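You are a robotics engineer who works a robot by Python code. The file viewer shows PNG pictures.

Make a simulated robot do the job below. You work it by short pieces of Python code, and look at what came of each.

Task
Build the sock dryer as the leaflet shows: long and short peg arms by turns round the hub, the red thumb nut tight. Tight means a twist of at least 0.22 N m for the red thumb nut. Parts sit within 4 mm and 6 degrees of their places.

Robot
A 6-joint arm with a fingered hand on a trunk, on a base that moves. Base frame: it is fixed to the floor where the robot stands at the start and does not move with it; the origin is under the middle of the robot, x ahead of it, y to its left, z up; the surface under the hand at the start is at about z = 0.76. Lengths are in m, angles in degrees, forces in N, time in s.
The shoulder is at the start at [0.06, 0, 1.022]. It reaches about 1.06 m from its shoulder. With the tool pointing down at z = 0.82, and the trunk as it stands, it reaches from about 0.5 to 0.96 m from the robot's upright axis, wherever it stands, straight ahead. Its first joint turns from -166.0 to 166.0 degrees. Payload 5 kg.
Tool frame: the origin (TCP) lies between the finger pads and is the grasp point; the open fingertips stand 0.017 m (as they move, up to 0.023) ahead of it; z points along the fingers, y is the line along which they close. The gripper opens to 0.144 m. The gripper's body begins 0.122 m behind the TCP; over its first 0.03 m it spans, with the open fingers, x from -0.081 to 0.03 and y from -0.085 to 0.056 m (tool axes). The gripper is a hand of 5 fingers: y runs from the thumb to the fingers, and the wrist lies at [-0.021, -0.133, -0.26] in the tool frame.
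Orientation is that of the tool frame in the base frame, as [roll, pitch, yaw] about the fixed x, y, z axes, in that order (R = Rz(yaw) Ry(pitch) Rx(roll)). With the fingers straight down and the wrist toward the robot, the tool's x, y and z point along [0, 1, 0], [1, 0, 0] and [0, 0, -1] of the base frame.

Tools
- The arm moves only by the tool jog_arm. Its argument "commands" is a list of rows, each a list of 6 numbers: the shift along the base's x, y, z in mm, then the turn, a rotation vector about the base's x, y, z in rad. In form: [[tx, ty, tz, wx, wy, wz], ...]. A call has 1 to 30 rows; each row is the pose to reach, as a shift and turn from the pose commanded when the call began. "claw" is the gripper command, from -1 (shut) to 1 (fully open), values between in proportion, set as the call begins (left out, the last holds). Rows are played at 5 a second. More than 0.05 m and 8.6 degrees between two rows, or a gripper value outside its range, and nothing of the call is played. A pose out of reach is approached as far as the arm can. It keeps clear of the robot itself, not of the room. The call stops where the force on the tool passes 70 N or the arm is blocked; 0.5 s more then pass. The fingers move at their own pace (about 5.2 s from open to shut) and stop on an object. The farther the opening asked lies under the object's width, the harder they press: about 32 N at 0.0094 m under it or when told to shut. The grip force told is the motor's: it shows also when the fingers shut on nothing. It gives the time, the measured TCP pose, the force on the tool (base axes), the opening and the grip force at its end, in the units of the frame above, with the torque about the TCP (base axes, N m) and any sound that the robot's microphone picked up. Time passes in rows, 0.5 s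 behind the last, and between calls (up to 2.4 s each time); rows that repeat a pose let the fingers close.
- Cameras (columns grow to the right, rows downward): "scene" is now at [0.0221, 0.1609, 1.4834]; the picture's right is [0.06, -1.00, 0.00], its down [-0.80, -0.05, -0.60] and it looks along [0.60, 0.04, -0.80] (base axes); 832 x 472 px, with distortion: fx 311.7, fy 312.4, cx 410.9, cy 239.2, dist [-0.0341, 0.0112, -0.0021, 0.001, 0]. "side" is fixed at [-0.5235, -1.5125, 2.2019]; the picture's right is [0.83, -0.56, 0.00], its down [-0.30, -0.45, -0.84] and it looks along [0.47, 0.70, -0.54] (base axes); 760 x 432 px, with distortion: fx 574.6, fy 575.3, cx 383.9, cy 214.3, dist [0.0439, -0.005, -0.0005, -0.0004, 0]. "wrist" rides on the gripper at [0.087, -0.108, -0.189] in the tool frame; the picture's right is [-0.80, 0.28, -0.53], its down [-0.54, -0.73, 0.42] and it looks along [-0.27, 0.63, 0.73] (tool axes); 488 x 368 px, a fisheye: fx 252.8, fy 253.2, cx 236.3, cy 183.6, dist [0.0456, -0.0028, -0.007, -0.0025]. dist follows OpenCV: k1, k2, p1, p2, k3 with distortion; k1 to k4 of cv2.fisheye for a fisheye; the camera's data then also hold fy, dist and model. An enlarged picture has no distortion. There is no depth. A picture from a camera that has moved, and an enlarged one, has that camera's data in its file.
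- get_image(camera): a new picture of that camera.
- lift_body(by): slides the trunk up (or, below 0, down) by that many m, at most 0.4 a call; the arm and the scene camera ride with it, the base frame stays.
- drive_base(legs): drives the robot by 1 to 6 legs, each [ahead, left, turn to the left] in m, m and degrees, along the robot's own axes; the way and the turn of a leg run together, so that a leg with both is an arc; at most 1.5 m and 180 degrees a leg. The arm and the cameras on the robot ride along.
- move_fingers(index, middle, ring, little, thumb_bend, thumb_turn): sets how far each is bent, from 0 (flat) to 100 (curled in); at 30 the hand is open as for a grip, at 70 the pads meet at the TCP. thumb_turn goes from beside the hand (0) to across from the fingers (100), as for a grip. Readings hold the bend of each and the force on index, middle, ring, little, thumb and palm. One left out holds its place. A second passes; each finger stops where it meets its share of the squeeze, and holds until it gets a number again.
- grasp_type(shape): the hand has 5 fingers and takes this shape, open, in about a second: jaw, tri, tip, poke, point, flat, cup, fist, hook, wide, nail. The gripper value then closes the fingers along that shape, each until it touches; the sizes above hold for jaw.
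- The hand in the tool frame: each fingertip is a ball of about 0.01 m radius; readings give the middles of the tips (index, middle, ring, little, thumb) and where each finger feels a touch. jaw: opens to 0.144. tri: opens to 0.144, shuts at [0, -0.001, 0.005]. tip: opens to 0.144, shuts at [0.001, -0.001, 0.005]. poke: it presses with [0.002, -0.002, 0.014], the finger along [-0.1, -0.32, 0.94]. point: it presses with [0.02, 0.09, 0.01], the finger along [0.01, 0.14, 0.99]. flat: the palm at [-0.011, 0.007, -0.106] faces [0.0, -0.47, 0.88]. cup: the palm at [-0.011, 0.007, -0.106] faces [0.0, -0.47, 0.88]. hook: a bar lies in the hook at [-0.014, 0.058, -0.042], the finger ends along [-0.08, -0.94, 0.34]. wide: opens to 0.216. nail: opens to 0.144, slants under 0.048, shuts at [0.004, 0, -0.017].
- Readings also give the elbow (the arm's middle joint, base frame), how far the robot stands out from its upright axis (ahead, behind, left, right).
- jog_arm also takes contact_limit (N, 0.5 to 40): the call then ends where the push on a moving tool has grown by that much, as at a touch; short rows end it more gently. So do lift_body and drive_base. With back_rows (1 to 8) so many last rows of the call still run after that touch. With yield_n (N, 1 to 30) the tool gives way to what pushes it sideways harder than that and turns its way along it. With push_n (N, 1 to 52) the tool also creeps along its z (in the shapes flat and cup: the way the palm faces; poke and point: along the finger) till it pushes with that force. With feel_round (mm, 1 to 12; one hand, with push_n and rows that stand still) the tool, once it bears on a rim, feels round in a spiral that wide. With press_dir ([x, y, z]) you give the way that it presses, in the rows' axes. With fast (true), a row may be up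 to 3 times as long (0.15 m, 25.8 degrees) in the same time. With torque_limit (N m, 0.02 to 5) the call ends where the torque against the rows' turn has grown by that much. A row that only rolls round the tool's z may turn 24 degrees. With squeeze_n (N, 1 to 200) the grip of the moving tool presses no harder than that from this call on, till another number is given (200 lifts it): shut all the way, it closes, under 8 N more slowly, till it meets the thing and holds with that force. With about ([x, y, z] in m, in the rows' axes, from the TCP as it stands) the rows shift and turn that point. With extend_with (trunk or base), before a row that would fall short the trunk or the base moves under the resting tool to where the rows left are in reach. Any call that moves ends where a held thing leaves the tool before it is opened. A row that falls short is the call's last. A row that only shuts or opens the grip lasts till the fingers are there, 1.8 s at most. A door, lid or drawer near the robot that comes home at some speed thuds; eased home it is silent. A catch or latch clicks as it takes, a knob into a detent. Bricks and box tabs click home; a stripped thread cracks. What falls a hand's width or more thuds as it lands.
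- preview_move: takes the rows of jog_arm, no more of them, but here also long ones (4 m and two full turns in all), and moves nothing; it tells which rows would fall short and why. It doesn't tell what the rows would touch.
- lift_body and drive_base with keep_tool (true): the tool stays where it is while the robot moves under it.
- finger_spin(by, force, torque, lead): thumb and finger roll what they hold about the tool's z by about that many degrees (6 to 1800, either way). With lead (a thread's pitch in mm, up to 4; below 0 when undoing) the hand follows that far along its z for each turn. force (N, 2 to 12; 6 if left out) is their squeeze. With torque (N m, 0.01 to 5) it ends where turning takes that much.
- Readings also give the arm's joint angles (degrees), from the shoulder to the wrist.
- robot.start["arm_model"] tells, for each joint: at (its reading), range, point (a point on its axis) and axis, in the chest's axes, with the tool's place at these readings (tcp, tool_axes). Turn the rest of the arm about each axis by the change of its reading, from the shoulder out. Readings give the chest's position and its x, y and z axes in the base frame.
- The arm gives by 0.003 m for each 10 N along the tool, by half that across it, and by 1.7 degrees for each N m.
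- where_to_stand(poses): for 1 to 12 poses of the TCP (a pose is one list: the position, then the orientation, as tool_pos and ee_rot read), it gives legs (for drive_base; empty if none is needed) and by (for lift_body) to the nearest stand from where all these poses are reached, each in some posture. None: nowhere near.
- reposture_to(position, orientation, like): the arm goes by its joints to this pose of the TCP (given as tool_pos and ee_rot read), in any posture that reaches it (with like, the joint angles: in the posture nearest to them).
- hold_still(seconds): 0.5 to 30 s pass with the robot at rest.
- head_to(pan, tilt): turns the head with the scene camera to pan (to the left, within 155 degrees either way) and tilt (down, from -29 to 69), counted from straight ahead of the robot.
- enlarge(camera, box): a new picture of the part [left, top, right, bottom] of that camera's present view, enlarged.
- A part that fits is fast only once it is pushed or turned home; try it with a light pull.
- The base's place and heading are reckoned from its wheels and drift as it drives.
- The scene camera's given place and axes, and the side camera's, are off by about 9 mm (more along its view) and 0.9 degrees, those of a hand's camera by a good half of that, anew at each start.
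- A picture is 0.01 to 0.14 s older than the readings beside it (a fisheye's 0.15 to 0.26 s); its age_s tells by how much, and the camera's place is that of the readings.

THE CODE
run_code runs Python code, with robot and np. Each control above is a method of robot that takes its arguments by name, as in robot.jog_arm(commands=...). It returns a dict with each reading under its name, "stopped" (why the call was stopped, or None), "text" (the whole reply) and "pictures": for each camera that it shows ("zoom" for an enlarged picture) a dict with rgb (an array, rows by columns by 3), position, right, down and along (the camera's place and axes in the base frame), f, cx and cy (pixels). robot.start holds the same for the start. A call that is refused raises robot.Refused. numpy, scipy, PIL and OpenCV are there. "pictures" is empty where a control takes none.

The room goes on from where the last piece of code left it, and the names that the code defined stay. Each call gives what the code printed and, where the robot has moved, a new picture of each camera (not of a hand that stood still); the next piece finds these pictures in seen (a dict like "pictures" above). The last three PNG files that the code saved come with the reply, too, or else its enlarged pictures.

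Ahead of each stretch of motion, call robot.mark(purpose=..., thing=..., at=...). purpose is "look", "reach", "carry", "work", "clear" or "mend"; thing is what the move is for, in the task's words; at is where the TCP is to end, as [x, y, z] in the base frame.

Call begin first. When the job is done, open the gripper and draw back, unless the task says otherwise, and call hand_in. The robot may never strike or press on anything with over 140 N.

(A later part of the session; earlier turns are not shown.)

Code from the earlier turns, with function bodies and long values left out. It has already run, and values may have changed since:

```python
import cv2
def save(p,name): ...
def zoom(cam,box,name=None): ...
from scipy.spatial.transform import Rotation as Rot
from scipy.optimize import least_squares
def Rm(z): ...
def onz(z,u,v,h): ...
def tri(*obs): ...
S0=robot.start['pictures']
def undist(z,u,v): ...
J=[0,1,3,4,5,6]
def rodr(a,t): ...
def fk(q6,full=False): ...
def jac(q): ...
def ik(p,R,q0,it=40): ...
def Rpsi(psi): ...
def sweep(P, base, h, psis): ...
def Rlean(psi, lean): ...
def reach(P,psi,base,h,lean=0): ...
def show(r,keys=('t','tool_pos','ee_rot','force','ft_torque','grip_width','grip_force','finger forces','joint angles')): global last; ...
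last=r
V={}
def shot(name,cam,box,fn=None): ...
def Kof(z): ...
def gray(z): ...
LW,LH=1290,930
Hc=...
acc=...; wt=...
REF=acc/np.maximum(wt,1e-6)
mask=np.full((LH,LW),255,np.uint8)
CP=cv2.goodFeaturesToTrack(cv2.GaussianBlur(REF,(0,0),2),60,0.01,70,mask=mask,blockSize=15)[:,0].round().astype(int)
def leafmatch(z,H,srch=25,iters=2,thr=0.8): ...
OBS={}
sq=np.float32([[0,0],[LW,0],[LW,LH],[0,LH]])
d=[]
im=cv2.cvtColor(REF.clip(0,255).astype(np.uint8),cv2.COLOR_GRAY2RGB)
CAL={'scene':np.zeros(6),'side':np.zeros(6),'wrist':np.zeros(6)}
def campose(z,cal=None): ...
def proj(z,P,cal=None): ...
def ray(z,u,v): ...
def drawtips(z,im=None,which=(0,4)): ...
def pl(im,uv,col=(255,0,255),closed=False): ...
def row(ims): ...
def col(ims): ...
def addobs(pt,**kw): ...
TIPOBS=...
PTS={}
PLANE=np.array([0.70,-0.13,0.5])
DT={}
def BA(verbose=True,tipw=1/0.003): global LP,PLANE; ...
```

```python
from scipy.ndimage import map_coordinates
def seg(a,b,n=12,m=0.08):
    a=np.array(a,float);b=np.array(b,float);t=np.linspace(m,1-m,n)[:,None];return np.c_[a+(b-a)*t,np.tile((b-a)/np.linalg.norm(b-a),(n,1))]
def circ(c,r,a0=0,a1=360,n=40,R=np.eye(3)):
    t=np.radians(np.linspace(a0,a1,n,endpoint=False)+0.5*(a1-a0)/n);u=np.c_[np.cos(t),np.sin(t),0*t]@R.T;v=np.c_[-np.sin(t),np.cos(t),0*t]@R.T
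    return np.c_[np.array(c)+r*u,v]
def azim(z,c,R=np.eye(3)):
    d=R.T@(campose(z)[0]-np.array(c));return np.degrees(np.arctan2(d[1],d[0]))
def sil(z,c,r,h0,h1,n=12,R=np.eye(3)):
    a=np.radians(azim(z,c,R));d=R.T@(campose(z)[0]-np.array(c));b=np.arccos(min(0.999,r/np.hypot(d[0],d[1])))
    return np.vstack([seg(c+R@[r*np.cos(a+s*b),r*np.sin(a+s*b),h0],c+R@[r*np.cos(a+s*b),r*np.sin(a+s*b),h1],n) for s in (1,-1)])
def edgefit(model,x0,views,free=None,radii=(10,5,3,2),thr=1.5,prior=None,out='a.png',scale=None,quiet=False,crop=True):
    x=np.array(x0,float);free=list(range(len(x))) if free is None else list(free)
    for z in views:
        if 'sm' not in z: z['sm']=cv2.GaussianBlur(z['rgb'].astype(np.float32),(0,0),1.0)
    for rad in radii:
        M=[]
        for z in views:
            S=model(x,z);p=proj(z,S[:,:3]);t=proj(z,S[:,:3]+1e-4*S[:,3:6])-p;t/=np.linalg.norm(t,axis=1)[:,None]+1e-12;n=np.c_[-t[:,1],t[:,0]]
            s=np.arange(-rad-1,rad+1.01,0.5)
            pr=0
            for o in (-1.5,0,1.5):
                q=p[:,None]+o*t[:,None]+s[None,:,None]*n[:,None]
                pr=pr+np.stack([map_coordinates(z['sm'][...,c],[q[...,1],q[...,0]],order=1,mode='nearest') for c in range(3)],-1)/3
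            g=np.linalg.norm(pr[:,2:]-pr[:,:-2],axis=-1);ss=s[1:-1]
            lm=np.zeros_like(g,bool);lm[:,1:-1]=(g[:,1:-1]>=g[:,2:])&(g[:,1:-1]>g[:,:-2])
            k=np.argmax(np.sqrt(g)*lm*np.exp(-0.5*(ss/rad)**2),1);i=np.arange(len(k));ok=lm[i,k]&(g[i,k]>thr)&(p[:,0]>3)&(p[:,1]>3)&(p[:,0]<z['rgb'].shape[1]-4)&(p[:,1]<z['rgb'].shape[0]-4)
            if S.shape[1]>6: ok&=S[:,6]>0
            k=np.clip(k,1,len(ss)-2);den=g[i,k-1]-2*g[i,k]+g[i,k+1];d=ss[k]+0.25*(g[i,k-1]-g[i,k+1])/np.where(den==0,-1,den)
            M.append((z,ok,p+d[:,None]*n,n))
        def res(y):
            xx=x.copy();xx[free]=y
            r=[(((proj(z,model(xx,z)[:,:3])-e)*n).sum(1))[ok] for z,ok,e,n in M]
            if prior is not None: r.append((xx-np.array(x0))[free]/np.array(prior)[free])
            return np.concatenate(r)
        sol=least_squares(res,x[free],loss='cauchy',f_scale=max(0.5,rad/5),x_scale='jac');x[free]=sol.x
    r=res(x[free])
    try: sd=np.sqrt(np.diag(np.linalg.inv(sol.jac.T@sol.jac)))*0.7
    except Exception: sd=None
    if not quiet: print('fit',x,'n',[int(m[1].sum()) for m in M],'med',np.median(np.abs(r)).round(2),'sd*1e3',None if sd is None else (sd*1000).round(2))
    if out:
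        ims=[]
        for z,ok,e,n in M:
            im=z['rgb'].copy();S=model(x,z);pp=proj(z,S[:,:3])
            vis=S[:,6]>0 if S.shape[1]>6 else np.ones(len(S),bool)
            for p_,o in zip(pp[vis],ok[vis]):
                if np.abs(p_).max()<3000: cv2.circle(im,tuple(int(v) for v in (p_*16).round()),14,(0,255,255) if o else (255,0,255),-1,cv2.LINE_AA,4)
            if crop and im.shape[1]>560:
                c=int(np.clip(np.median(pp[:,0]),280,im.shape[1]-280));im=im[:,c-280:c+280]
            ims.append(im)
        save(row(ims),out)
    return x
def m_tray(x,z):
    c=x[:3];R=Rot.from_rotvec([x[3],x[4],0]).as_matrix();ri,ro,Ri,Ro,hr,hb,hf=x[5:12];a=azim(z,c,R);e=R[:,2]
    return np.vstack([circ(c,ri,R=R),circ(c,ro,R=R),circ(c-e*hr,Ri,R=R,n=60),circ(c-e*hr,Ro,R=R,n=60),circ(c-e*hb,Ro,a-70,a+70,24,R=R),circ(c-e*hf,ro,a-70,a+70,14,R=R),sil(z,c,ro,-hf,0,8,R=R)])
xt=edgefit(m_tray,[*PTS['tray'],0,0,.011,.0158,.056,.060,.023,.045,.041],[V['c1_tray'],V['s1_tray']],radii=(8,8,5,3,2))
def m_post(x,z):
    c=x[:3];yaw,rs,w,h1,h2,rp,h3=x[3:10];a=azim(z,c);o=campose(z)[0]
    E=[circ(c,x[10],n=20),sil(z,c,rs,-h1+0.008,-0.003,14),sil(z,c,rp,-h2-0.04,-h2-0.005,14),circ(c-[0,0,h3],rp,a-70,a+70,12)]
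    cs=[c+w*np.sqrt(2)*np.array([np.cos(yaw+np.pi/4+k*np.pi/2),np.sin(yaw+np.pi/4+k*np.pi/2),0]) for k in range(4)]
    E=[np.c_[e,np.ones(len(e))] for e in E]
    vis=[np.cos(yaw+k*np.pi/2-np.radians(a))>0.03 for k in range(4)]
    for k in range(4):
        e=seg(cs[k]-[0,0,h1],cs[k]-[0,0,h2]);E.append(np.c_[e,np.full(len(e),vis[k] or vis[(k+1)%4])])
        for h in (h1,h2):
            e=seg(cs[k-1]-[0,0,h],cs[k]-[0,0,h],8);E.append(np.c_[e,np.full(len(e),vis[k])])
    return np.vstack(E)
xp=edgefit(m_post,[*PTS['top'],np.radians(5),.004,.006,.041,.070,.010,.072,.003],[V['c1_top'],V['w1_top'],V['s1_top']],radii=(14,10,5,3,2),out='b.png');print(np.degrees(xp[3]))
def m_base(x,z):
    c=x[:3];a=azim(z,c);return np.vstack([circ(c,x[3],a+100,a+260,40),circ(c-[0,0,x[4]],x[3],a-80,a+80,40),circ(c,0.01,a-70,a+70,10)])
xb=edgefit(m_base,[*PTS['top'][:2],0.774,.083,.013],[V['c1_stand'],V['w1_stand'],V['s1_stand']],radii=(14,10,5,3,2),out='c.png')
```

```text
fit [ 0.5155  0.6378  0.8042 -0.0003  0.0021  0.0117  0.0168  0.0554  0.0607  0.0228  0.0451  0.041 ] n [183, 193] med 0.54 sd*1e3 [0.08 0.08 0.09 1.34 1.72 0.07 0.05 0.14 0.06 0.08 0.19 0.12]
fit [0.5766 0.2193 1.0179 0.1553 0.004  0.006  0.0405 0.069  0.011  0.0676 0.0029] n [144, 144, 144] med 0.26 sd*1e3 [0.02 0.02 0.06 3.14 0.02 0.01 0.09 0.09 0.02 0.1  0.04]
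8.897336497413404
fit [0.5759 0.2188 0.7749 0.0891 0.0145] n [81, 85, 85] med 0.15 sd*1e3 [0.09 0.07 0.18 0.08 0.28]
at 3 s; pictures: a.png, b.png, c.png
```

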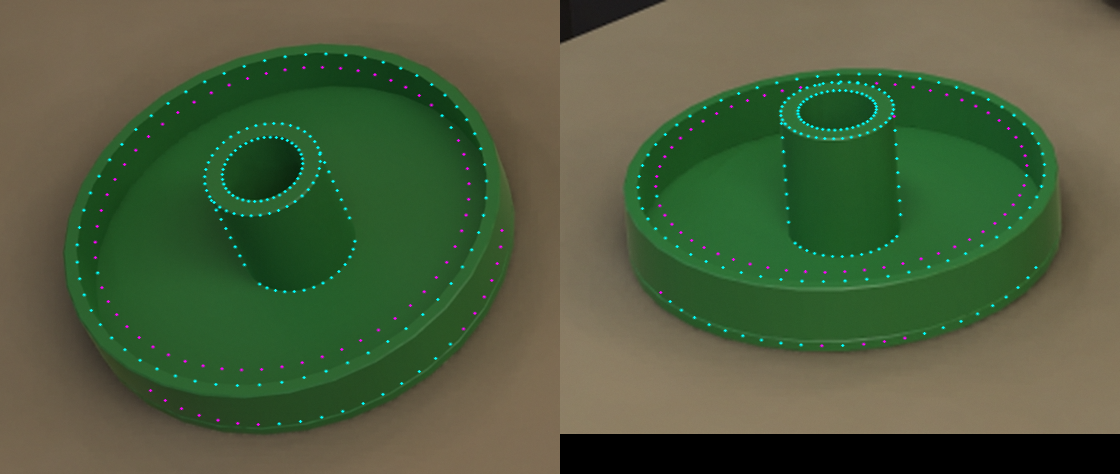

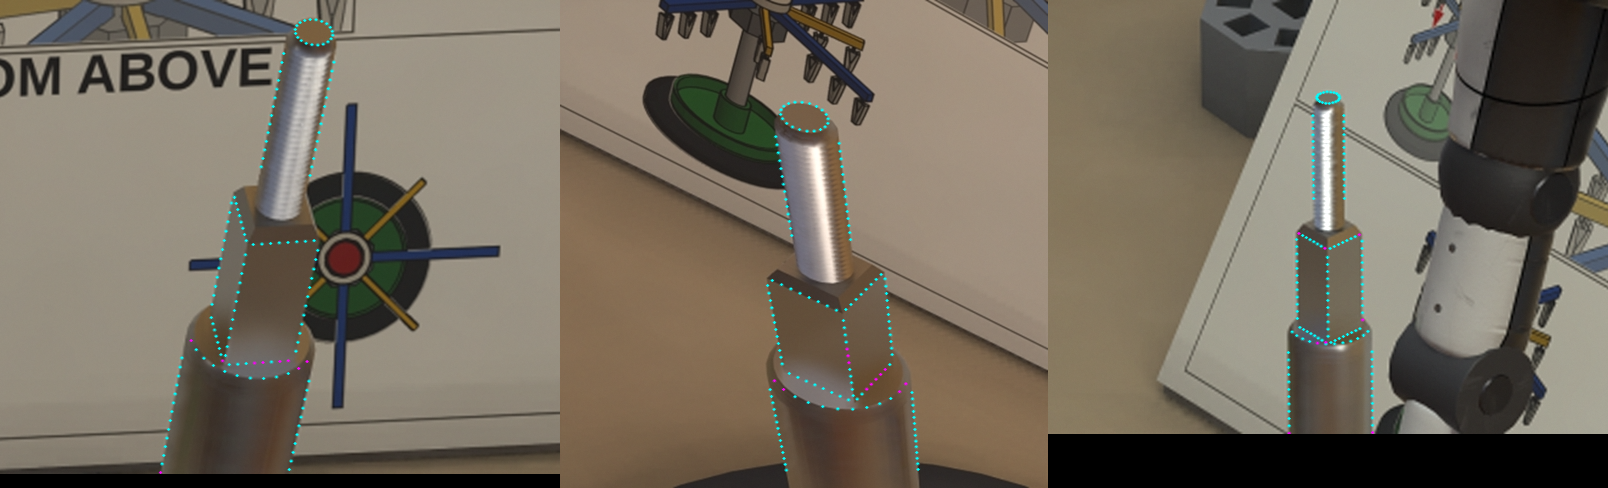

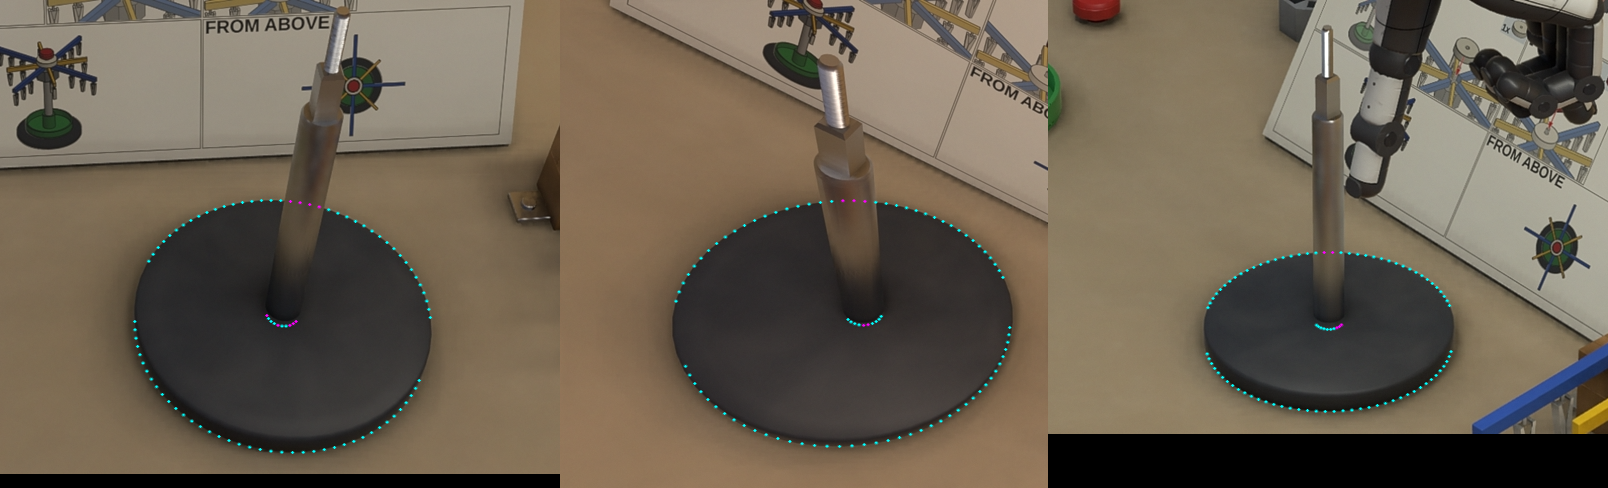

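```python
RMOUNT=Rpsi(0).T@Rm(S0['wrist']);PMOUNT=np.array([0.088,-0.108,-0.1865])
POSES=[]
def toolpose(r=None):
    z=r['pictures'].get('wrist') if r is not None and r.get('pictures') else None
    if z is None: z=robot.get_image(camera='wrist')['pictures']['wrist']
    R=Rm(z)@RMOUNT.T;return np.array(z['position'])-R@PMOUNT,R
CMD=list(toolpose());print(CMD)
def blend(W,rad=0.05,n=400):
    W=[np.array(w,float) for w in W];out=[W[0]]
    for i in range(1,len(W)-1):
        a,b,c=W[i-1],W[i],W[i+1];r=rad[i-1] if np.ndim(rad) else rad
        la=np.linalg.norm((a-b)[:3])+1e-9;lc=np.linalg.norm((c-b)[:3])+1e-9
        p=b+(a-b)*min(r/la,0.5 if i>1 else 1);q=b+(c-b)*min(r/lc,0.5 if i<len(W)-2 else 1)
        out+=list(np.linspace(out[-1],p,60)[1:]);out+=[(1-t)**2*p+2*t*(1-t)*b+t*t*q for t in np.linspace(0,1,40)[1:]]
    out+=list(np.linspace(out[-1],W[-1],60)[1:]);return np.array(out)
def Rof(w): # psi, lean (about tool y), nod (about tool x)
    return Rlean(w[0],w[1])@rodr([1,0,0],np.radians(w[2]))
def angs(R,near=0):
    a=Rot.from_matrix(Rpsi(0).T@R).as_euler('ZYX',degrees=True);a[0]=-a[0];a[0]+=360*round((near-a[0])/360);return a
def plan(W,v=0.045,w=8.0,rad=0.05,acc=0.4,vend=None):
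    W=[np.r_[CMD[0],angs(CMD[1])]]+[np.r_[x,np.zeros(6-len(x))] for x in W]
    D=blend(W,rad);Rs=Rot.from_matrix([Rof(d[3:]) for d in D])
    ds=np.maximum(np.linalg.norm(np.diff(D[:,:3],axis=0),axis=1)/v,np.degrees((Rs[1:]*Rs[:-1].inv()).magnitude())/w)+1e-9
    s=np.r_[0,np.cumsum(ds)];sm=(s[1:]+s[:-1])/2
    sp=np.minimum(1,np.minimum(np.sqrt(2*acc*sm+0.02),np.sqrt(2*acc*(s[-1]-sm)+0.02)))
    t=np.r_[0,np.cumsum(ds/sp)];n=max(1,int(np.ceil(t[-1])));tt=np.linspace(0,t[-1],n+1)[1:]
    Q=np.array([np.interp(tt,t,D[:,k]) for k in range(6)]).T
    return [(q[:3],Rof(q[3:])) for q in Q]
def rows(path): return [[*map(float,(p-CMD[0])*1000),*map(float,Rot.from_matrix(R@CMD[1].T).as_rotvec())] for p,R in path]
def claw(w): return float(np.clip(-1+2*w/0.144,-1,1))
def run(path,**kw):
    global TP,TR
    r=robot.jog_arm(commands=rows(path),**kw);show(r)
    TP,TR=toolpose(r);POSES.append((TP,TR,np.array(r['tool_pos']),np.array(r['ee_rot']),path[-1],r['stopped']))
    if r['stopped'] or any(k in kw for k in ('push_n','yield_n')): CMD[:]=[TP.copy(),TR.copy()]
    else: CMD[:]=[path[-1][0].copy(),path[-1][1].copy()]
    print('   pose',TP,angs(TR).round(2),'aim',path[-1][0],angs(path[-1][1]).round(2),'tips',np.array(r['fingertips'])[[0,4]].tolist())
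    return r
def handspheres(w):
    S=[]
    def cap(a,b,r0,r1,n=6):
        for t in np.linspace(0,1,n): S.append([*(np.array(a)*(1-t)+np.array(b)*t),r0*(1-t)+r1*t])
    m=(0.004,-0.035-w*0.25,-0.065)
    cap((0,-w/2-.01,.004),m,.0105,.017);cap(m,(0.008,-.045,-.125),.02,.027)
    k=(0.005,0.045+0.2*w,-0.05);cap((0,w/2+.01,.005),k,.0105,.013);cap(k,(0.01,0.045,-0.10),.013,.016)
    for x,dz in ((-.015,0),(-.038,-.006),(-.065,-.012)):
        cap((x,-.008,-.062+dz),(x,.02,-.045+dz),.011,.012,3);cap((x,.02,-.045+dz),(x,.05,-.055+dz),.012,.012,3);cap((x,.05,-.055+dz),(x,.045,-.11),.012,.015,4)
    for x in (-.062,-.037,-.012,.01): cap((x,.04,-.112),(x,-.055,-.165),.02,.022)
    cap((-.021,-.075,-.185),(-.021,-.133,-.26),.048,.06,4);S.append([.087,-.112,-.195,.025])
    return np.array(S)
def segdist(P,a,b):
    a=np.array(a);b=np.array(b);t=np.clip((P-a)@(b-a)/((b-a)@(b-a)),0,1);return np.linalg.norm(P-a-t[:,None]*(b-a),axis=1)
def leafcorners():
    n=np.array([1,-PLANE[1],-PLANE[2]]);out=[]
    for u,v in [[115,41],[715,21],[678,431],[149,455]]:
        o,d=ray(V['c1_leaf'],u,v);out.append(o+d*(n@(np.array([PLANE[0],.25,.75])-o))/(d@n))
    return np.array(out)
OBST={}
def check(path,w,pr=True):
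    LC=leafcorners();e1=LC[2]-LC[3];e2=LC[0]-LC[3];H=handspheres(w);q=np.array(last['joint angles'])[J];ch=np.array(last['chest position']);best={};Q=[]
    for i,(p,R) in enumerate(path):
        q,e,sv=ik(p-ch,R,q);Q.append(np.r_[q,e*1000,sv]);_,_,A,Pp=fk(q,True)
        P=np.vstack([p+H[:,:3]@R.T,ch+np.linspace(Pp[3],Pp[4],6)]);r=np.r_[H[:,3],[.06]*6]
        a=np.clip((P-LC[3])@e1/(e1@e1),0,1);b=np.clip((P-LC[3])@e2/(e2@e2),0,1)
        d={'leaf':np.linalg.norm(P-LC[3]-a[:,None]*e1-b[:,None]*e2,axis=1)-r-.003,'post':np.minimum(segdist(P,[*xp[:2],.77],xp[:3]-[0,0,.07])-.011,segdist(P,[*xp[:2],.77],xp[:3]-[0,0,.003])-.004)-r,'table':P[:,2]-r-.76}
        for k,(a_,b_,r_) in OBST.items(): d[k]=segdist(P,a_,b_)-r-r_
        for k,v in d.items():
            if v.min()<best.get(k,(9,))[0]: best[k]=(float(v.min()),i,int(v.argmin()))
    Q=np.array(Q)
    if pr: print('rows',len(path),'clear',{k:(round(v[0]*1000),v[1],v[2]) for k,v in best.items() if v[0]<0.08},'q end',Q[-1,:6].round(0),'max dq',np.abs(np.diff(Q[:,:6],axis=0)).max(0).round(1) if len(Q)>1 else 0,'err',Q[:,6].max().round(1),'min sv',Q[:,7].min().round(3))
    return best,Q
print(leafcorners())
for psi in (30,45,60):
    R=Rlean(psi,30);G=np.array([*xt[:2],xt[2]-0.012])-R[:,2]*0.005
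    p=plan([[0.50,0.36,1.075,psi*0.6,18],[*G[:2],G[2]+0.13,psi,30],[*G[:2],G[2]+0.05,psi,30]],rad=[0.18,0.06]);check(p,0.06)
print(robot.preview_move(commands=rows(p))['text'])
```

```text
[array([ 0.5316, -0.0195,  1.0697]), array([[ 0.0033,  1.    , -0.0004],
       [ 1.    , -0.0033,  0.0002],
       [ 0.0002, -0.0004, -1.    ]])]
[[0.8294 0.4955 1.0236]
 [0.8837 0.0803 1.0232]
 [0.7344 0.06   0.7637]
 [0.6801 0.4765 0.7645]]
rows 19 clear {'post': (44, 5, 12), 'table': (72, 18, 12)} q end [-36.  24. 112.  81.  22. -68.] max dq [ 5.6  5.9  2.8 12.5  4.  11.4] err 0.0 min sv 0.04
rows 19 clear {'post': (44, 5, 12), 'table': (72, 18, 12)} q end [-33.  29. 104.  63.  38. -71.] max dq [5.2 6.1 3.7 6.1 2.6 5.8] err 0.0 min sv 0.069
rows 19 clear {'post': (44, 5, 12), 'table': (72, 18, 12)} q end [-31.  35.  93.  48.  54. -77.] max dq [5.  6.6 5.  3.2 1.8 3.4] err 0.0 min sv 0.093
every row is in reach
fingertips at the last pose, as now bent (base frame): [[0.552, 0.704, 0.843], [0.551, 0.613, 0.893], [0.57, 0.594, 0.891], [0.584, 0.582, 0.89], [0.474, 0.566, 0.844]]
at 3 s; pictures: scene, wrist, side
```

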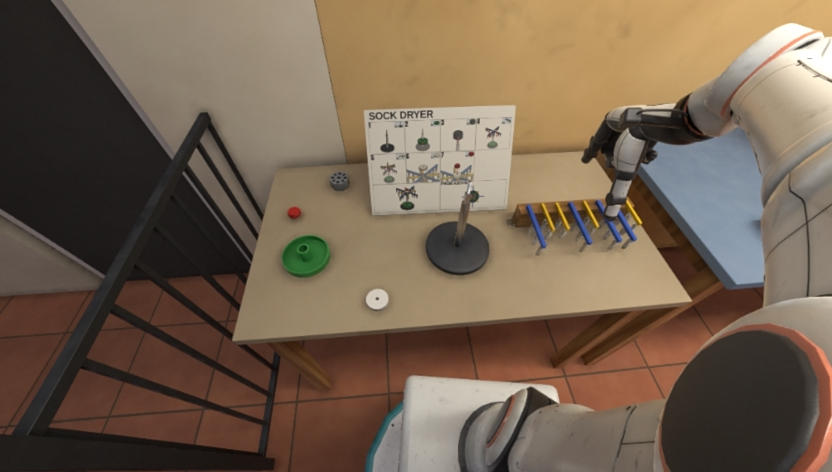

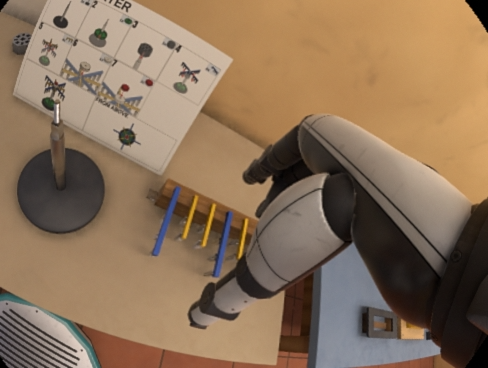

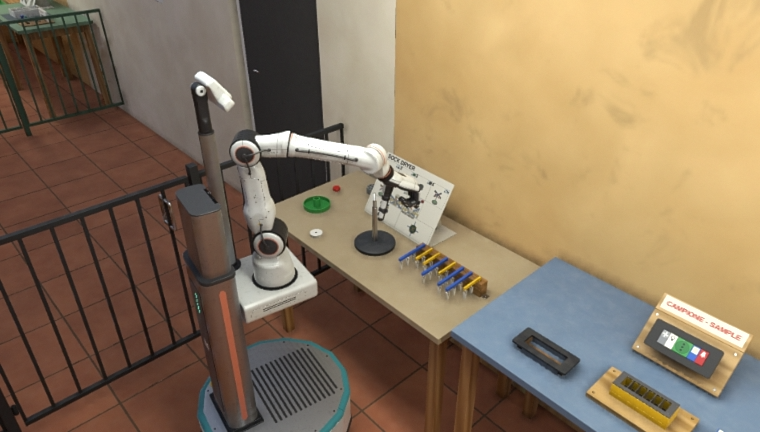

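```python
psi=45;R=Rlean(psi,30);G=np.array([*xt[:2],xt[2]-0.012])-R[:,2]*0.005
robot.mark(purpose='reach',thing='green tray',at=G.tolist())
p=plan([[0.50,0.36,1.075,psi*0.6,18],[*G[:2],G[2]+0.13,psi,30],[*G[:2],G[2]+0.045,psi,30]],rad=[0.18,0.06])
r=run(p,claw=claw(0.056));print(r['chest position'],r['robot x, y, heading'],r['bend'])
```

```text
stopped: None | t 7.5 | tool_pos [0.515, 0.6365, 0.8421] | ee_rot [-179.8, -29.9, 134.8] | force [0.6, 0.5, 0.3] | ft_torque [0.0, 0.0, 0.01] | grip_width 0.0572 | grip_force 0.0 | finger forces [0.1, 0.0, 0.1, 0.1, 0.0, 0.0] | joint angles [-32.7, 28.9, 0.0, 104.6, 63.6, 37.9, -71.9]
   > joints allow a turn about the tool's z of: [10.0, -100.0]
   pose [0.5181 0.6391 0.8415] [44.97 29.99  0.13] aim [0.5173 0.636  0.8416] [45. 30.  0.] tips [[0.0005, 0.0376, 0.0048], [0.0008, -0.0399, 0.0037]]
[0.0206, 0.152, 1.0207] [0.0205, 0.1493, -0.1] [54.0, 93.0, 95.0, 96.0, 54.0, 100.0]
at 8 s; pictures: scene, wrist, side
```

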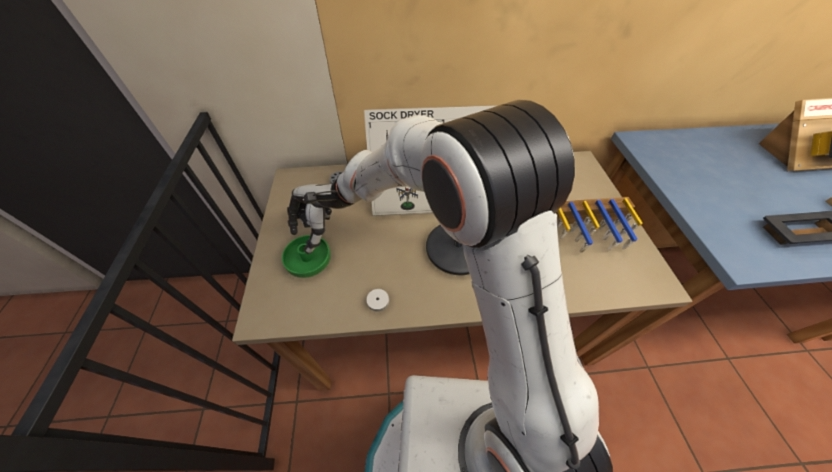

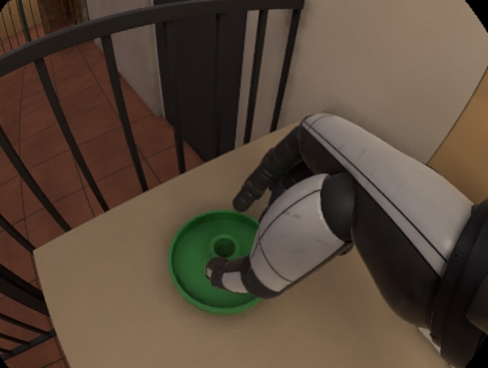

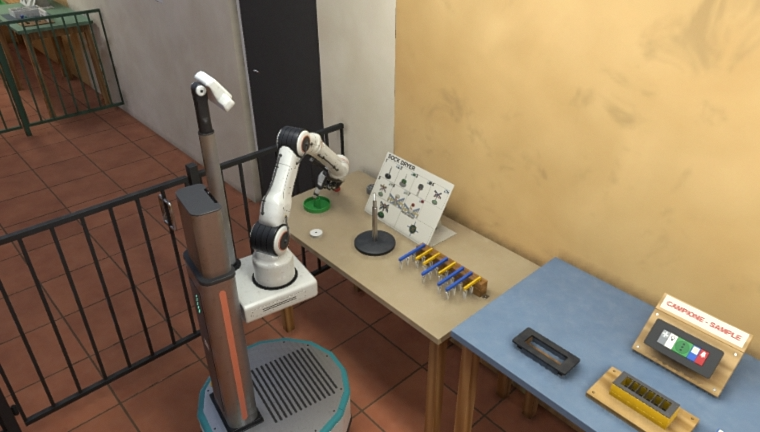

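```python
def rawproj(cam,P):
    z=dict(robot.get_image(camera=cam)['pictures'][cam]);z['cam']=cam;o,R=campose(z);q=((np.array(P,float).reshape(-1,3)-o)@R)
    K=np.array([[z['f'],0,z['cx']],[0,z['fy'],z['cy']],[0,0,1]])
    if cam=='wrist': uv=cv2.fisheye.projectPoints(q[None],np.zeros(3),np.zeros(3),K,np.array(z['dist']))[0][0]
    else: uv=cv2.projectPoints(q,np.zeros(3),np.zeros(3),K,np.array(z['dist']))[0][:,0]
    return uv,z['rgb'].shape
def look(name,cam,P,rad):
    P=np.array(P,float);uv,sh=rawproj(cam,P+rad*np.vstack([np.eye(3),-np.eye(3)]))
    lo=np.clip(np.floor(uv.min(0)),0,[sh[1]-10,sh[0]-10]);hi=np.clip(np.ceil(uv.max(0)),lo+8,[sh[1],sh[0]])
    return shot(name,cam,[lo[0],lo[1],hi[0],hi[1]])
def draw(z,S,im=None,col=(255,0,255)):
    im=z['rgb'].copy() if im is None else im
    if S.shape[1]>6: S=S[S[:,6]>0]
    for p_ in proj(z,S[:,:3]):
        if np.abs(p_).max()<3000: cv2.circle(im,tuple(int(v) for v in (p_*16).round()),14,col,-1,cv2.LINE_AA,4)
    return im
xt[7]=.0607;xt[8]=.0648
a=look('w2_tray','wrist',xt[:3],0.075);b=look('c2_tray','scene',xt[:3]+[0,0,.02],0.08);c=look('s2_tray','side',xt[:3]+[0,0,.02],0.08)
print(b['position'],b['right'],b['along'])
save(row([draw(a,m_tray(xt,a),drawtips(a)),drawtips(b)]),'a.png');save(drawtips(c),'b.png')
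shot('s2_leaf','side',[360,150,460,250]);OBS['s2_leaf']=leafmatch(V['s2_leaf'],cv2.getPerspectiveTransform(sq,np.float32([[282,8],[571,152],[457,428],[180,260]])))
shot('w2_fl','wrist',[15,230,55,270]);shot('w2_bl','wrist',[280,105,320,145]);shot('s2_bl','side',[340,170,365,186])
save(col([V['w2_fl'],V['c1_fl']]),'c.png')
```

```text
[0.0427 0.3133 1.4832] [ 0.0625 -0.998   0.0014] [ 0.5982  0.0364 -0.8005]
s2_leaf matches 60 rms 0.051
at 8 s; pictures: a.png, b.png, c.png
```

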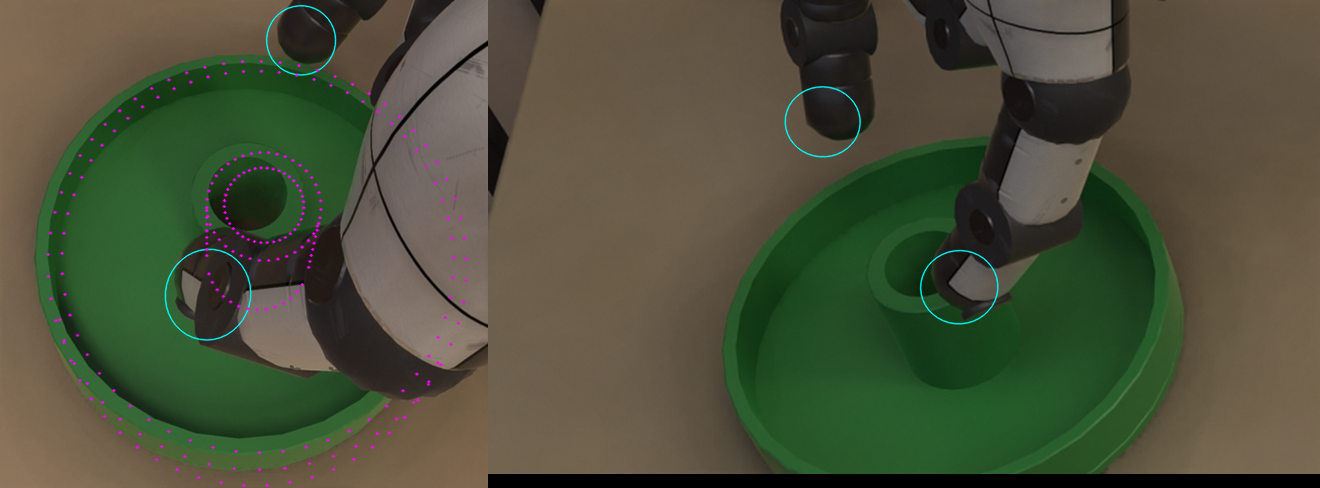

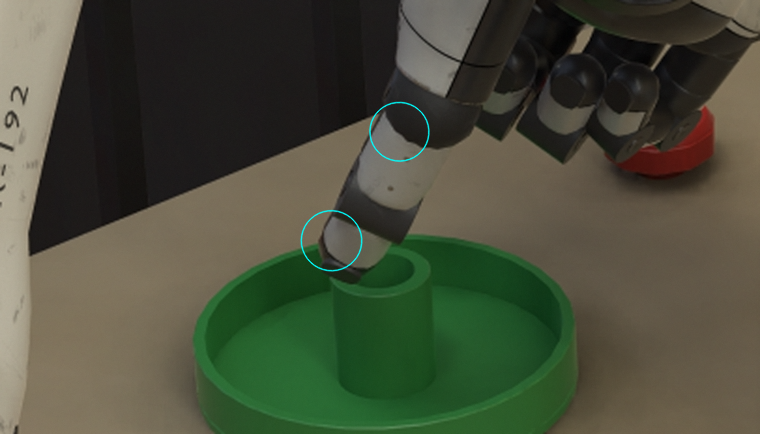

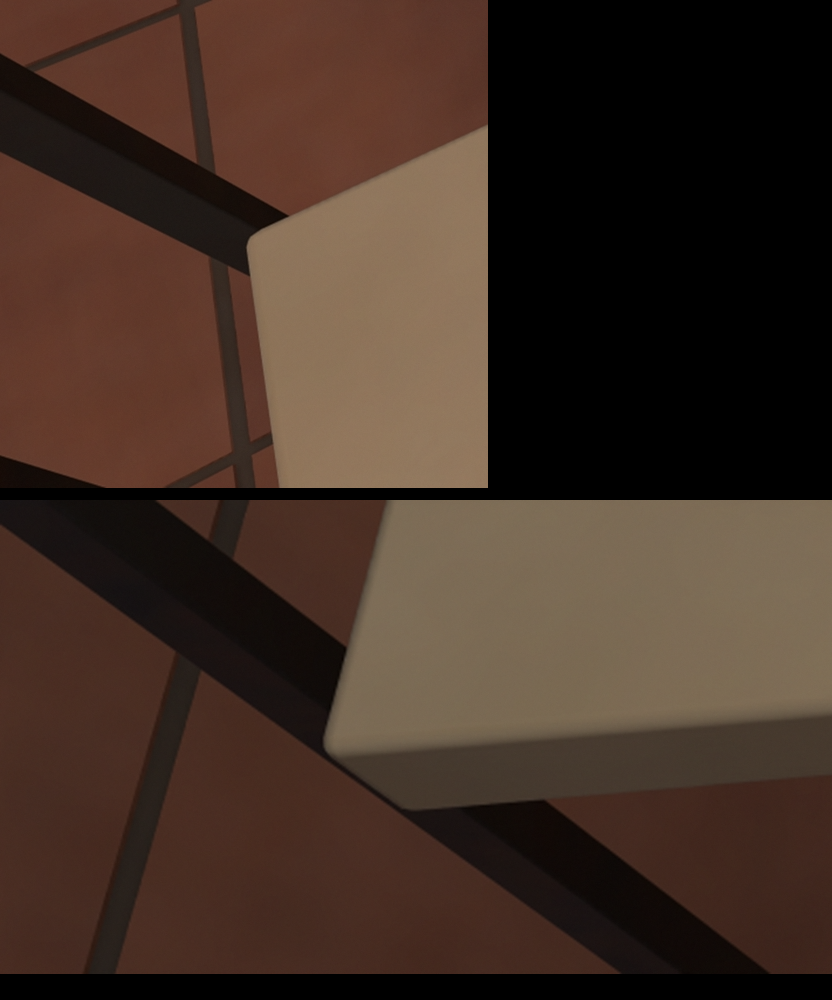

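```python
z=V['w2_tray'];x=xt.copy();x[:3]=onz(z,248,193,xt[2])
xw=edgefit(m_tray,x,[z],free=[0,1,2],radii=(10,8,5,3,2))
xt=edgefit(m_tray,xt,[V['c1_tray'],V['s1_tray']],radii=(3,2),out=None)
for nm,off in dict(tray=[0,0,0],tr1=[.06,0,-.023],tr2=[-.06,0,-.023],tr3=[0,.06,-.023],tr4=[0,-.06,-.023]).items():
    addobs(nm,w2_tray=proj(z,xw[:3]+off),c1_tray=proj(V['c1_tray'],xt[:3]+off),s1_tray=proj(V['s1_tray'],xt[:3]+off))
addobs('tFL',w2_fl=(247,238),c1_fl=(324,251))
PMOUNT=np.array([0.087,-0.108,-0.189])
def campose_tool(z): R=Rm(z)@RMOUNT.T;return np.array(z['position'])-R@PMOUNT,R
for t,k in ((2.6,'w1_leaf'),(7.5,'w2_tray')):
    for v in V.values():
        if v['t']==t: v['tp'],v['tR']=campose_tool(V[k])
TIPOBS+=[('w2_tray',0,(306,34)),('c2_tray',0,(838-488,106)),('c2_tray',4,(968-488,276))]
BA()
print(campose_tool(z),last['tool_pos'])
```

```text
fit [ 0.5131  0.6435  0.8028 -0.0003  0.0021  0.0117  0.0168  0.0607  0.0648  0.0228  0.0451  0.041 ] n [209] med 0.54 sd*1e3 [0.04 0.06 0.17]
fit [0.5155 0.6377 0.8043 0.0002 0.001  0.0116 0.0168 0.0606 0.0646 0.023  0.0447 0.041 ] n [254, 252] med 0.54 sd*1e3 [0.06 0.07 0.08 1.16 1.14 0.06 0.05 0.07 0.05 0.08 0.12 0.12]
w1_leaf 59 0.05; s1_leaf 28 0.09; c1_top 1 0.51; w1_top 1 0.46; s1_top 1 0.21; c1_cap 1 0.53; s1_cap 1 0.98; c1_nut 1 0.09; s1_nut 1 0.14; c1_tray 5 0.17; s1_tray 5 0.08; c1_rack 2 0.38; w1_rack 1 0.5; s1_rack 2 0.33; s2_leaf 60 0.04; w2_tray 5 0.2; w2_fl 1 0.23; c1_fl 1 0.17; c1_hand 4 [-0.5 -2.7]; c1_hand 0 [1.2 1.6]; w1_hand 4 [ 0.5 -3.1]; w1_hand 0 [-1.4  2.5]; s1_hand 4 [ 0.2 -0.6]; w2_tray 0 [-0.9 -0.3]; c2_tray 0 [-0.1  1.1]; c2_tray 4 [ 1.2 -1. ]; 
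scene [-4.  -8.4 -0.9] [ 0.21 -0.43 -0.46] sd [1.5 1.6 0.7] [0.1  0.12 0.05]
side [ -0.6   4.8 -10.6] [ 0.46 -0.28 -0.37] sd [4.1 4.3 6.5] [0.1  0.09 0.09]
wrist [  3.4   3.2 -12. ] [ 0.3  -0.2  -0.65] sd [1.  1.1 1.7] [0.11 0.09 0.05]
cap [0.3946 0.4275 0.7713] [1.2 1.  2.5]
nut [0.6645 0.7245 0.78  ] [2.  1.9 2.8]
rackBL [0.7047 0.049  0.8189] [2.2 1.4 2.6]
rackBR [ 0.7599 -0.2919  0.8183] [2.5 2.3 2.8]
tFL [0.2637 0.761  0.758 ] [1.  1.5 2.3]
top [0.5748 0.2226 1.0174] [1.7 1.  1.9]
tr1 [0.5723 0.6444 0.7797] [1.7 1.6 2.7]
tr2 [0.4513 0.6439 0.7795] [1.3 1.4 2.5]
tr3 [0.5116 0.7048 0.7795] [1.5 1.7 2.6]
tr4 [0.512  0.5836 0.7797] [1.4 1.3 2.5]
tray [0.5117 0.6441 0.8028] [1.5 1.5 2.5]
plane [ 0.7029 -0.1372  0.5836] {2.6: [-0.01, 0.01, -0.01, 0.02, -0.02, -0.06], 7.5: [0.02, 0.01, -0.0, -0.01, 0.02, 0.03]}
(array([0.5166, 0.6406, 0.8398]), array([[-0.6121,  0.7067, -0.3548],
       [ 0.6128,  0.7075,  0.352 ],
       [ 0.4998, -0.002 , -0.8661]])) [0.515, 0.6365, 0.8421]
at 8 s; pictures: a.png
```

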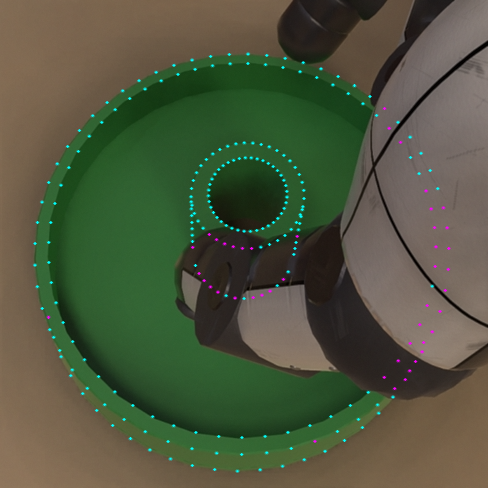

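```python
def run(path,**kw):
    global TP,TR
    r=robot.jog_arm(commands=rows(path),**kw);show(r,keys=('t','tool_pos','force','ft_torque','grip_width','grip_force','finger forces','joint angles'))
    TP,TR=toolpose(r);POSES.append((TP,TR,np.array(r['tool_pos']),np.array(r['ee_rot']),path[-1],r['stopped']))
    CMD[:]=[TP.copy(),TR.copy()]
    print('   pose',TP,angs(TR).round(2),'miss mm',((TP-path[-1][0])*1000).round(1),'tips',np.array(r['fingertips'])[[0,4]].tolist())
    return r
def stay(n): return [(CMD[0].copy(),CMD[1].copy())]*n
_shot=shot
def shot(name,cam,box,fn=None):
    z=_shot(name,cam,box,fn);z['tp'],z['tR']=campose_tool(z) if cam=='wrist' else toolpose();return z
CMD[:]=toolpose()
MID=np.array([0.0007,-0.001,0.0045])
R=Rlean(45,30);G=PTS['tray']-[0,0,0.012]-R@MID
r=run(plan([[*G[:2],G[2]+0.025,45,30],[*G,45,30]],v=0.015,rad=0.01))
a=look('w3_tray','wrist',PTS['tray'],0.05);b=look('c3_tray','scene',PTS['tray'],0.05)
save(row([drawtips(a),drawtips(b)]),'a.png');print(a['tp'])
```

```text
stopped: None | t 8.8 | tool_pos [0.5143, 0.6386, 0.7965] | force [-0.1, 0.8, 0.0] | ft_torque [0.04, 0.05, 0.05] | grip_width 0.0572 | grip_force 0.0 | finger forces [0.0, 0.1, 0.0, 0.0, 0.0, 0.1] | joint angles [-32.9, 33.7, 0.0, 105.0, 71.9, 36.5, -80.7]
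   > joints allow a turn about the tool's z of: [10.0, -100.0]
   pose [0.5144 0.6408 0.7938] [44.94 29.95  0.16] miss mm [-0.1 -1.9 -0.5] tips [[0.0005, 0.0376, 0.0048], [0.0008, -0.0399, 0.0037]]
[0.5144 0.6408 0.7938]
at 9 s; pictures: scene, wrist, side, a.png
```

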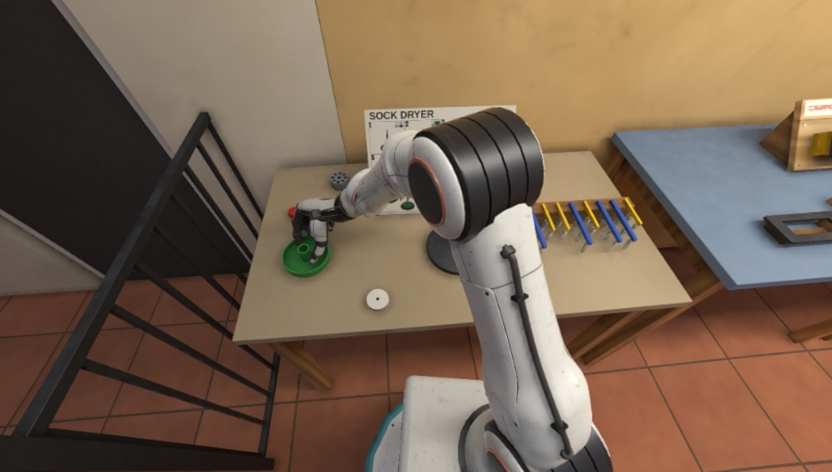

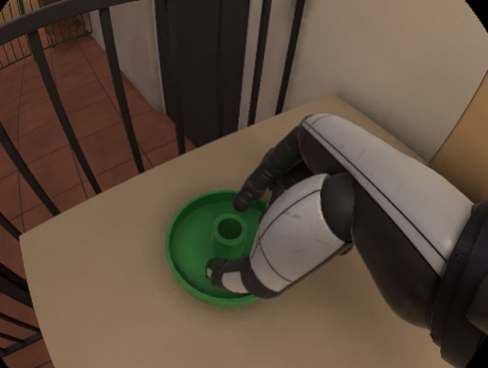

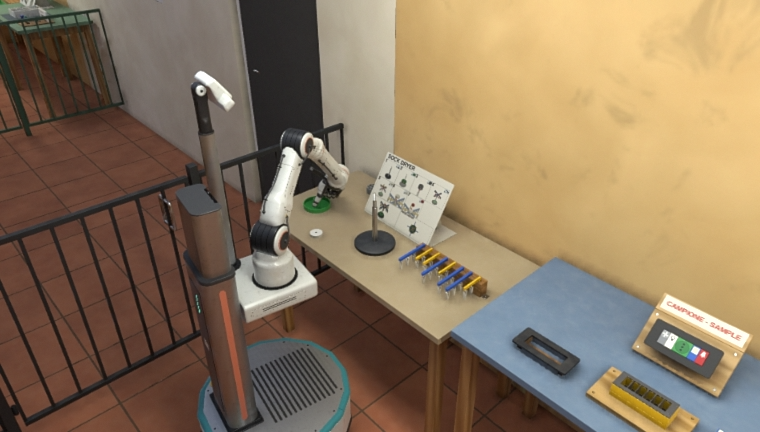

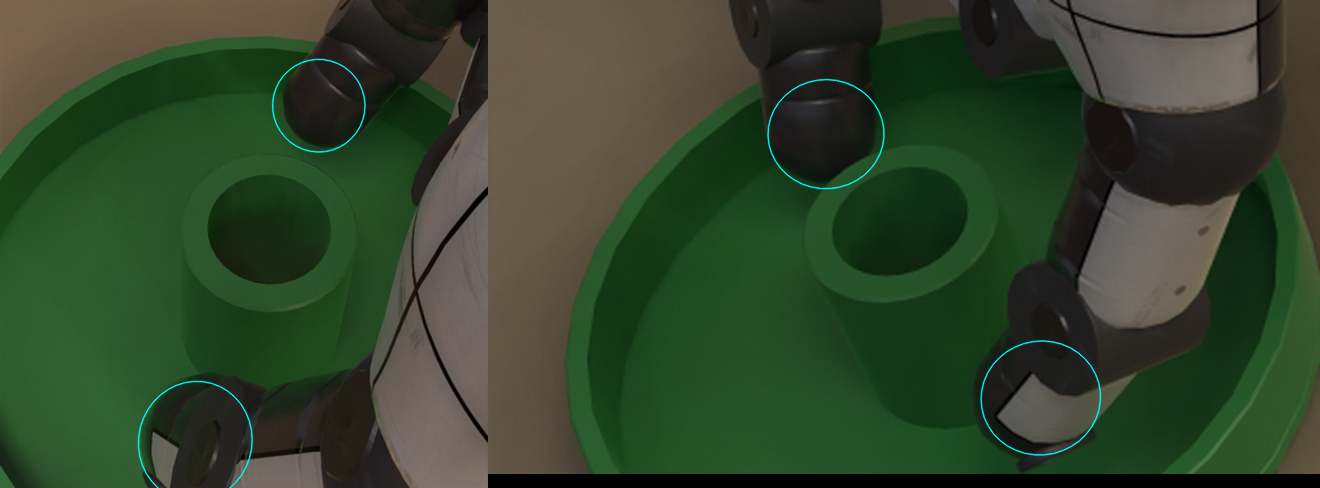

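```python
z=V['w3_tray'];xt=edgefit(m_tray,np.r_[PTS['tray'],xt[3:]],[V['c1_tray'],V['s1_tray'],V['w2_tray']],radii=(4,3,2),out=None)
xw=edgefit(m_tray,xt,[z],free=[0,1,2],radii=(10,8,5,3,2),out=None)
for nm,off in dict(tray=[0,0,0],tr1=[.06,0,-.023],tr2=[-.06,0,-.023],tr3=[0,.06,-.023],tr4=[0,-.06,-.023]).items():
    addobs(nm,w3_tray=proj(z,xw[:3]+off),**{k:proj(V[k],xt[:3]+off) for k in ('c1_tray','s1_tray','w2_tray')})
r=run([(G,Rlean(45,30))]*2,claw=-1,squeeze_n=15);print(r['text'])
a=look('w4_tray','wrist',PTS['tray'],0.05);b=look('c4_tray','scene',PTS['tray'],0.05)
xg=edgefit(m_tray,xw,[a,b],free=[0,1,2,3,4],radii=(10,8,5,3,2))
```

```text
fit [ 0.5118  0.6442  0.8029 -0.0015  0.0019  0.0118  0.0167  0.0613  0.0652  0.0232  0.0452  0.0416] n [254, 254, 210] med 0.56 sd*1e3 [0.04 0.05 0.08 0.98 1.03 0.04 0.05 0.05 0.04 0.08 0.14 0.12]
fit [ 0.5124  0.6424  0.8051 -0.0015  0.0019  0.0118  0.0167  0.0613  0.0652  0.0232  0.0452  0.0416] n [39] med 0.54 sd*1e3 [0.13 0.24 0.42]
stopped: None | t 9.7 | tool_pos [0.5144, 0.6413, 0.7973] | force [-0.4, -0.6, -0.5] | ft_torque [-0.01, 0.01, 0.0] | grip_width 0.0424 | grip_force 0.1 | finger forces [0.0, 0.1, 0.1, 0.0, 0.2, 0.0] | joint angles [-33.1, 33.7, 0.0, 105.1, 73.4, 36.4, -82.1]
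   > joints allow a turn about the tool's z of: [10.0, -100.0]
   pose [0.5135 0.6428 0.795 ] [45.26 30.09 -0.59] miss mm [-0.9  0.   0.7] tips [[0.0009, 0.0308, 0.0042], [0.0003, -0.0306, 0.0039]]
t: 9.7
tool_pos: [0.5144, 0.6413, 0.7973]
ee_rot: [179.4, -30.0, 135.2]
force: [-0.4, -0.6, -0.5]
ft_torque: [-0.01, 0.01, 0.0]
grip_width: 0.0424
grip_force: 0.1
shape: tip
bend: [58.0, 93.0, 95.0, 96.0, 58.0, 100.0]
finger forces: [0.0, 0.1, 0.1, 0.0, 0.2, 0.0]
fingertips: [[0.0009, 0.0308, 0.0042], [-0.0118, -0.0058, -0.0663], [-0.0357, -0.0096, -0.078], [-0.0522, -0.0107, -0.0891], [0.0003, -0.0306, 0.0039]]
joint angles: [-33.1, 33.7, 0.0, 105.1, 73.4, 36.4, -82.1]
elbow: [0.2703, 0.2775, 1.2948]
joints allow a turn about the tool's z of: [10.0, -100.0]
trunk travel left (down, up): [-0.431, 0.159]
robot x, y, heading: [0.0205, 0.1493, -0.1]
stands out: [0.614, 0.319, 0.534, 0.319]
chest position: [0.0207, 0.152, 1.0207]
chest axes: [[1.0, 0.0007, -0.001], [-0.0007, 1.0, -0.0015], [0.001, 0.0015, 1.0]]
head pan, tilt: [3.5, 53.1]
fit [ 0.5124  0.6431  0.8065 -0.0124 -0.001   0.0118  0.0167  0.0613  0.0652  0.0232  0.0452  0.0416] n [129, 31] med 0.74 sd*1e3 [0.09 0.11 0.19 1.47 1.8 ]
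at 10 s; pictures: scene, wrist, side, a.png
```

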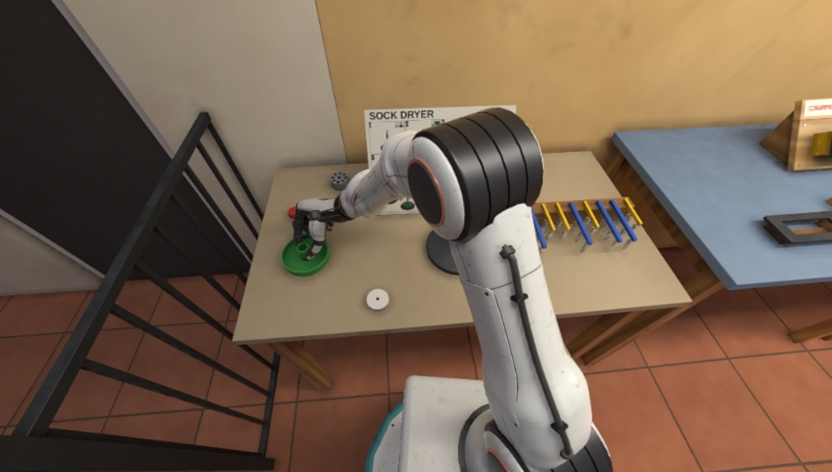

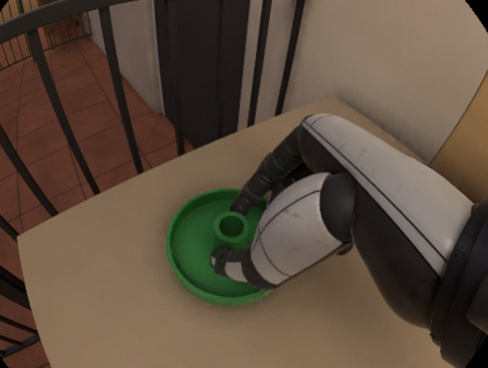

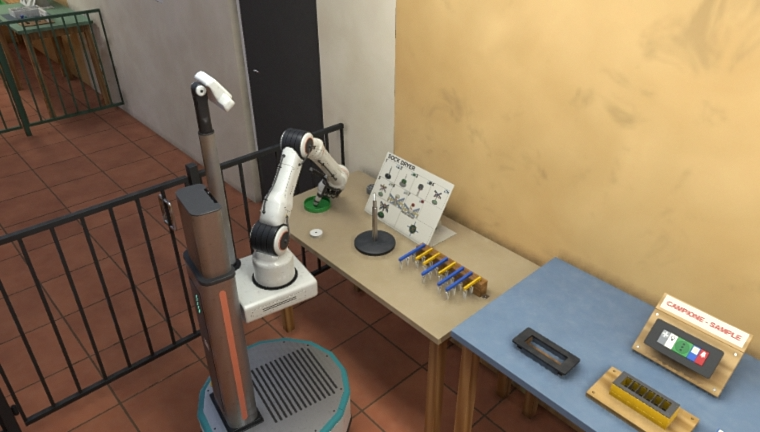

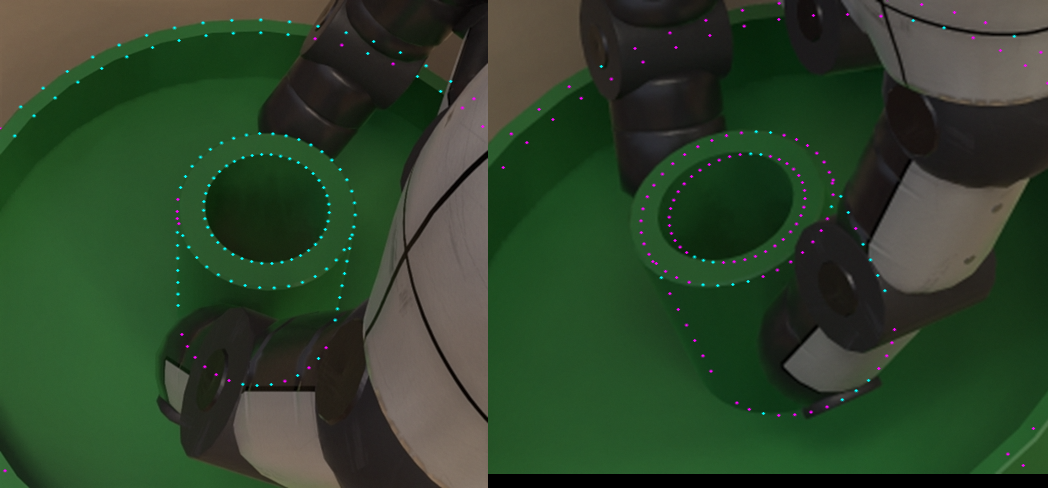

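```python
r=robot.get_image(camera='wrist');print(r['text']);print(toolpose())
z=V['w3_tray'];x=xt.copy();x[:3]=onz(z,269,229,xt[2]);print(x[:3],onz(V['c3_tray'],900-488,221,xt[2]))
xw=edgefit(m_tray,x,[z],free=[0,1,2],radii=(6,5,3,2),out='b.png')
x=xt.copy();x[:3],e=tri((V['w4_tray'],267,208),(V['c4_tray'],731-488,207));print(x[:3],e)
xg=edgefit(m_tray,x,[V['w4_tray'],V['c4_tray']],free=[0,1,2,3,4],radii=(8,5,3,2))
for k in ['w2_tray','w3_tray','w4_tray']: print(V[k]['tp'],angs(V[k]['tR']),V[k]['f'])
```

```text
taken
(array([0.5135, 0.6428, 0.795 ]), array([[-0.6146,  0.7075, -0.3489],
       [ 0.609 ,  0.7066,  0.3602],
       [ 0.5014,  0.0089, -0.8652]]))
[0.5116 0.6407 0.8029] [0.5119 0.6441 0.8029]
fit [ 0.5129  0.6428  0.7992 -0.0015  0.0019  0.0118  0.0167  0.0613  0.0652  0.0232  0.0452  0.0416] n [126] med 0.41 sd*1e3 [0.08 0.12 0.23]
[0.52   0.6678 0.787 ] [np.float64(13.6), np.float64(13.6)]
fit [0.5209 0.6673 0.7885 0.0079 0.0248 0.0118 0.0167 0.0613 0.0652 0.0232 0.0452 0.0416] n [26, 19] med 0.55 sd*1e3 [0.24 0.12 0.33 3.6  2.59]
[0.5166 0.6406 0.8398] [44.9658 29.9859  0.132 ] 899.4
[0.5144 0.6408 0.7938] [44.9359 29.9467  0.1633] 1238.1
[0.5135 0.6428 0.795 ] [45.2598 30.0921 -0.5917] 1236.5
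at 10 s; pictures: b.png, a.png
```

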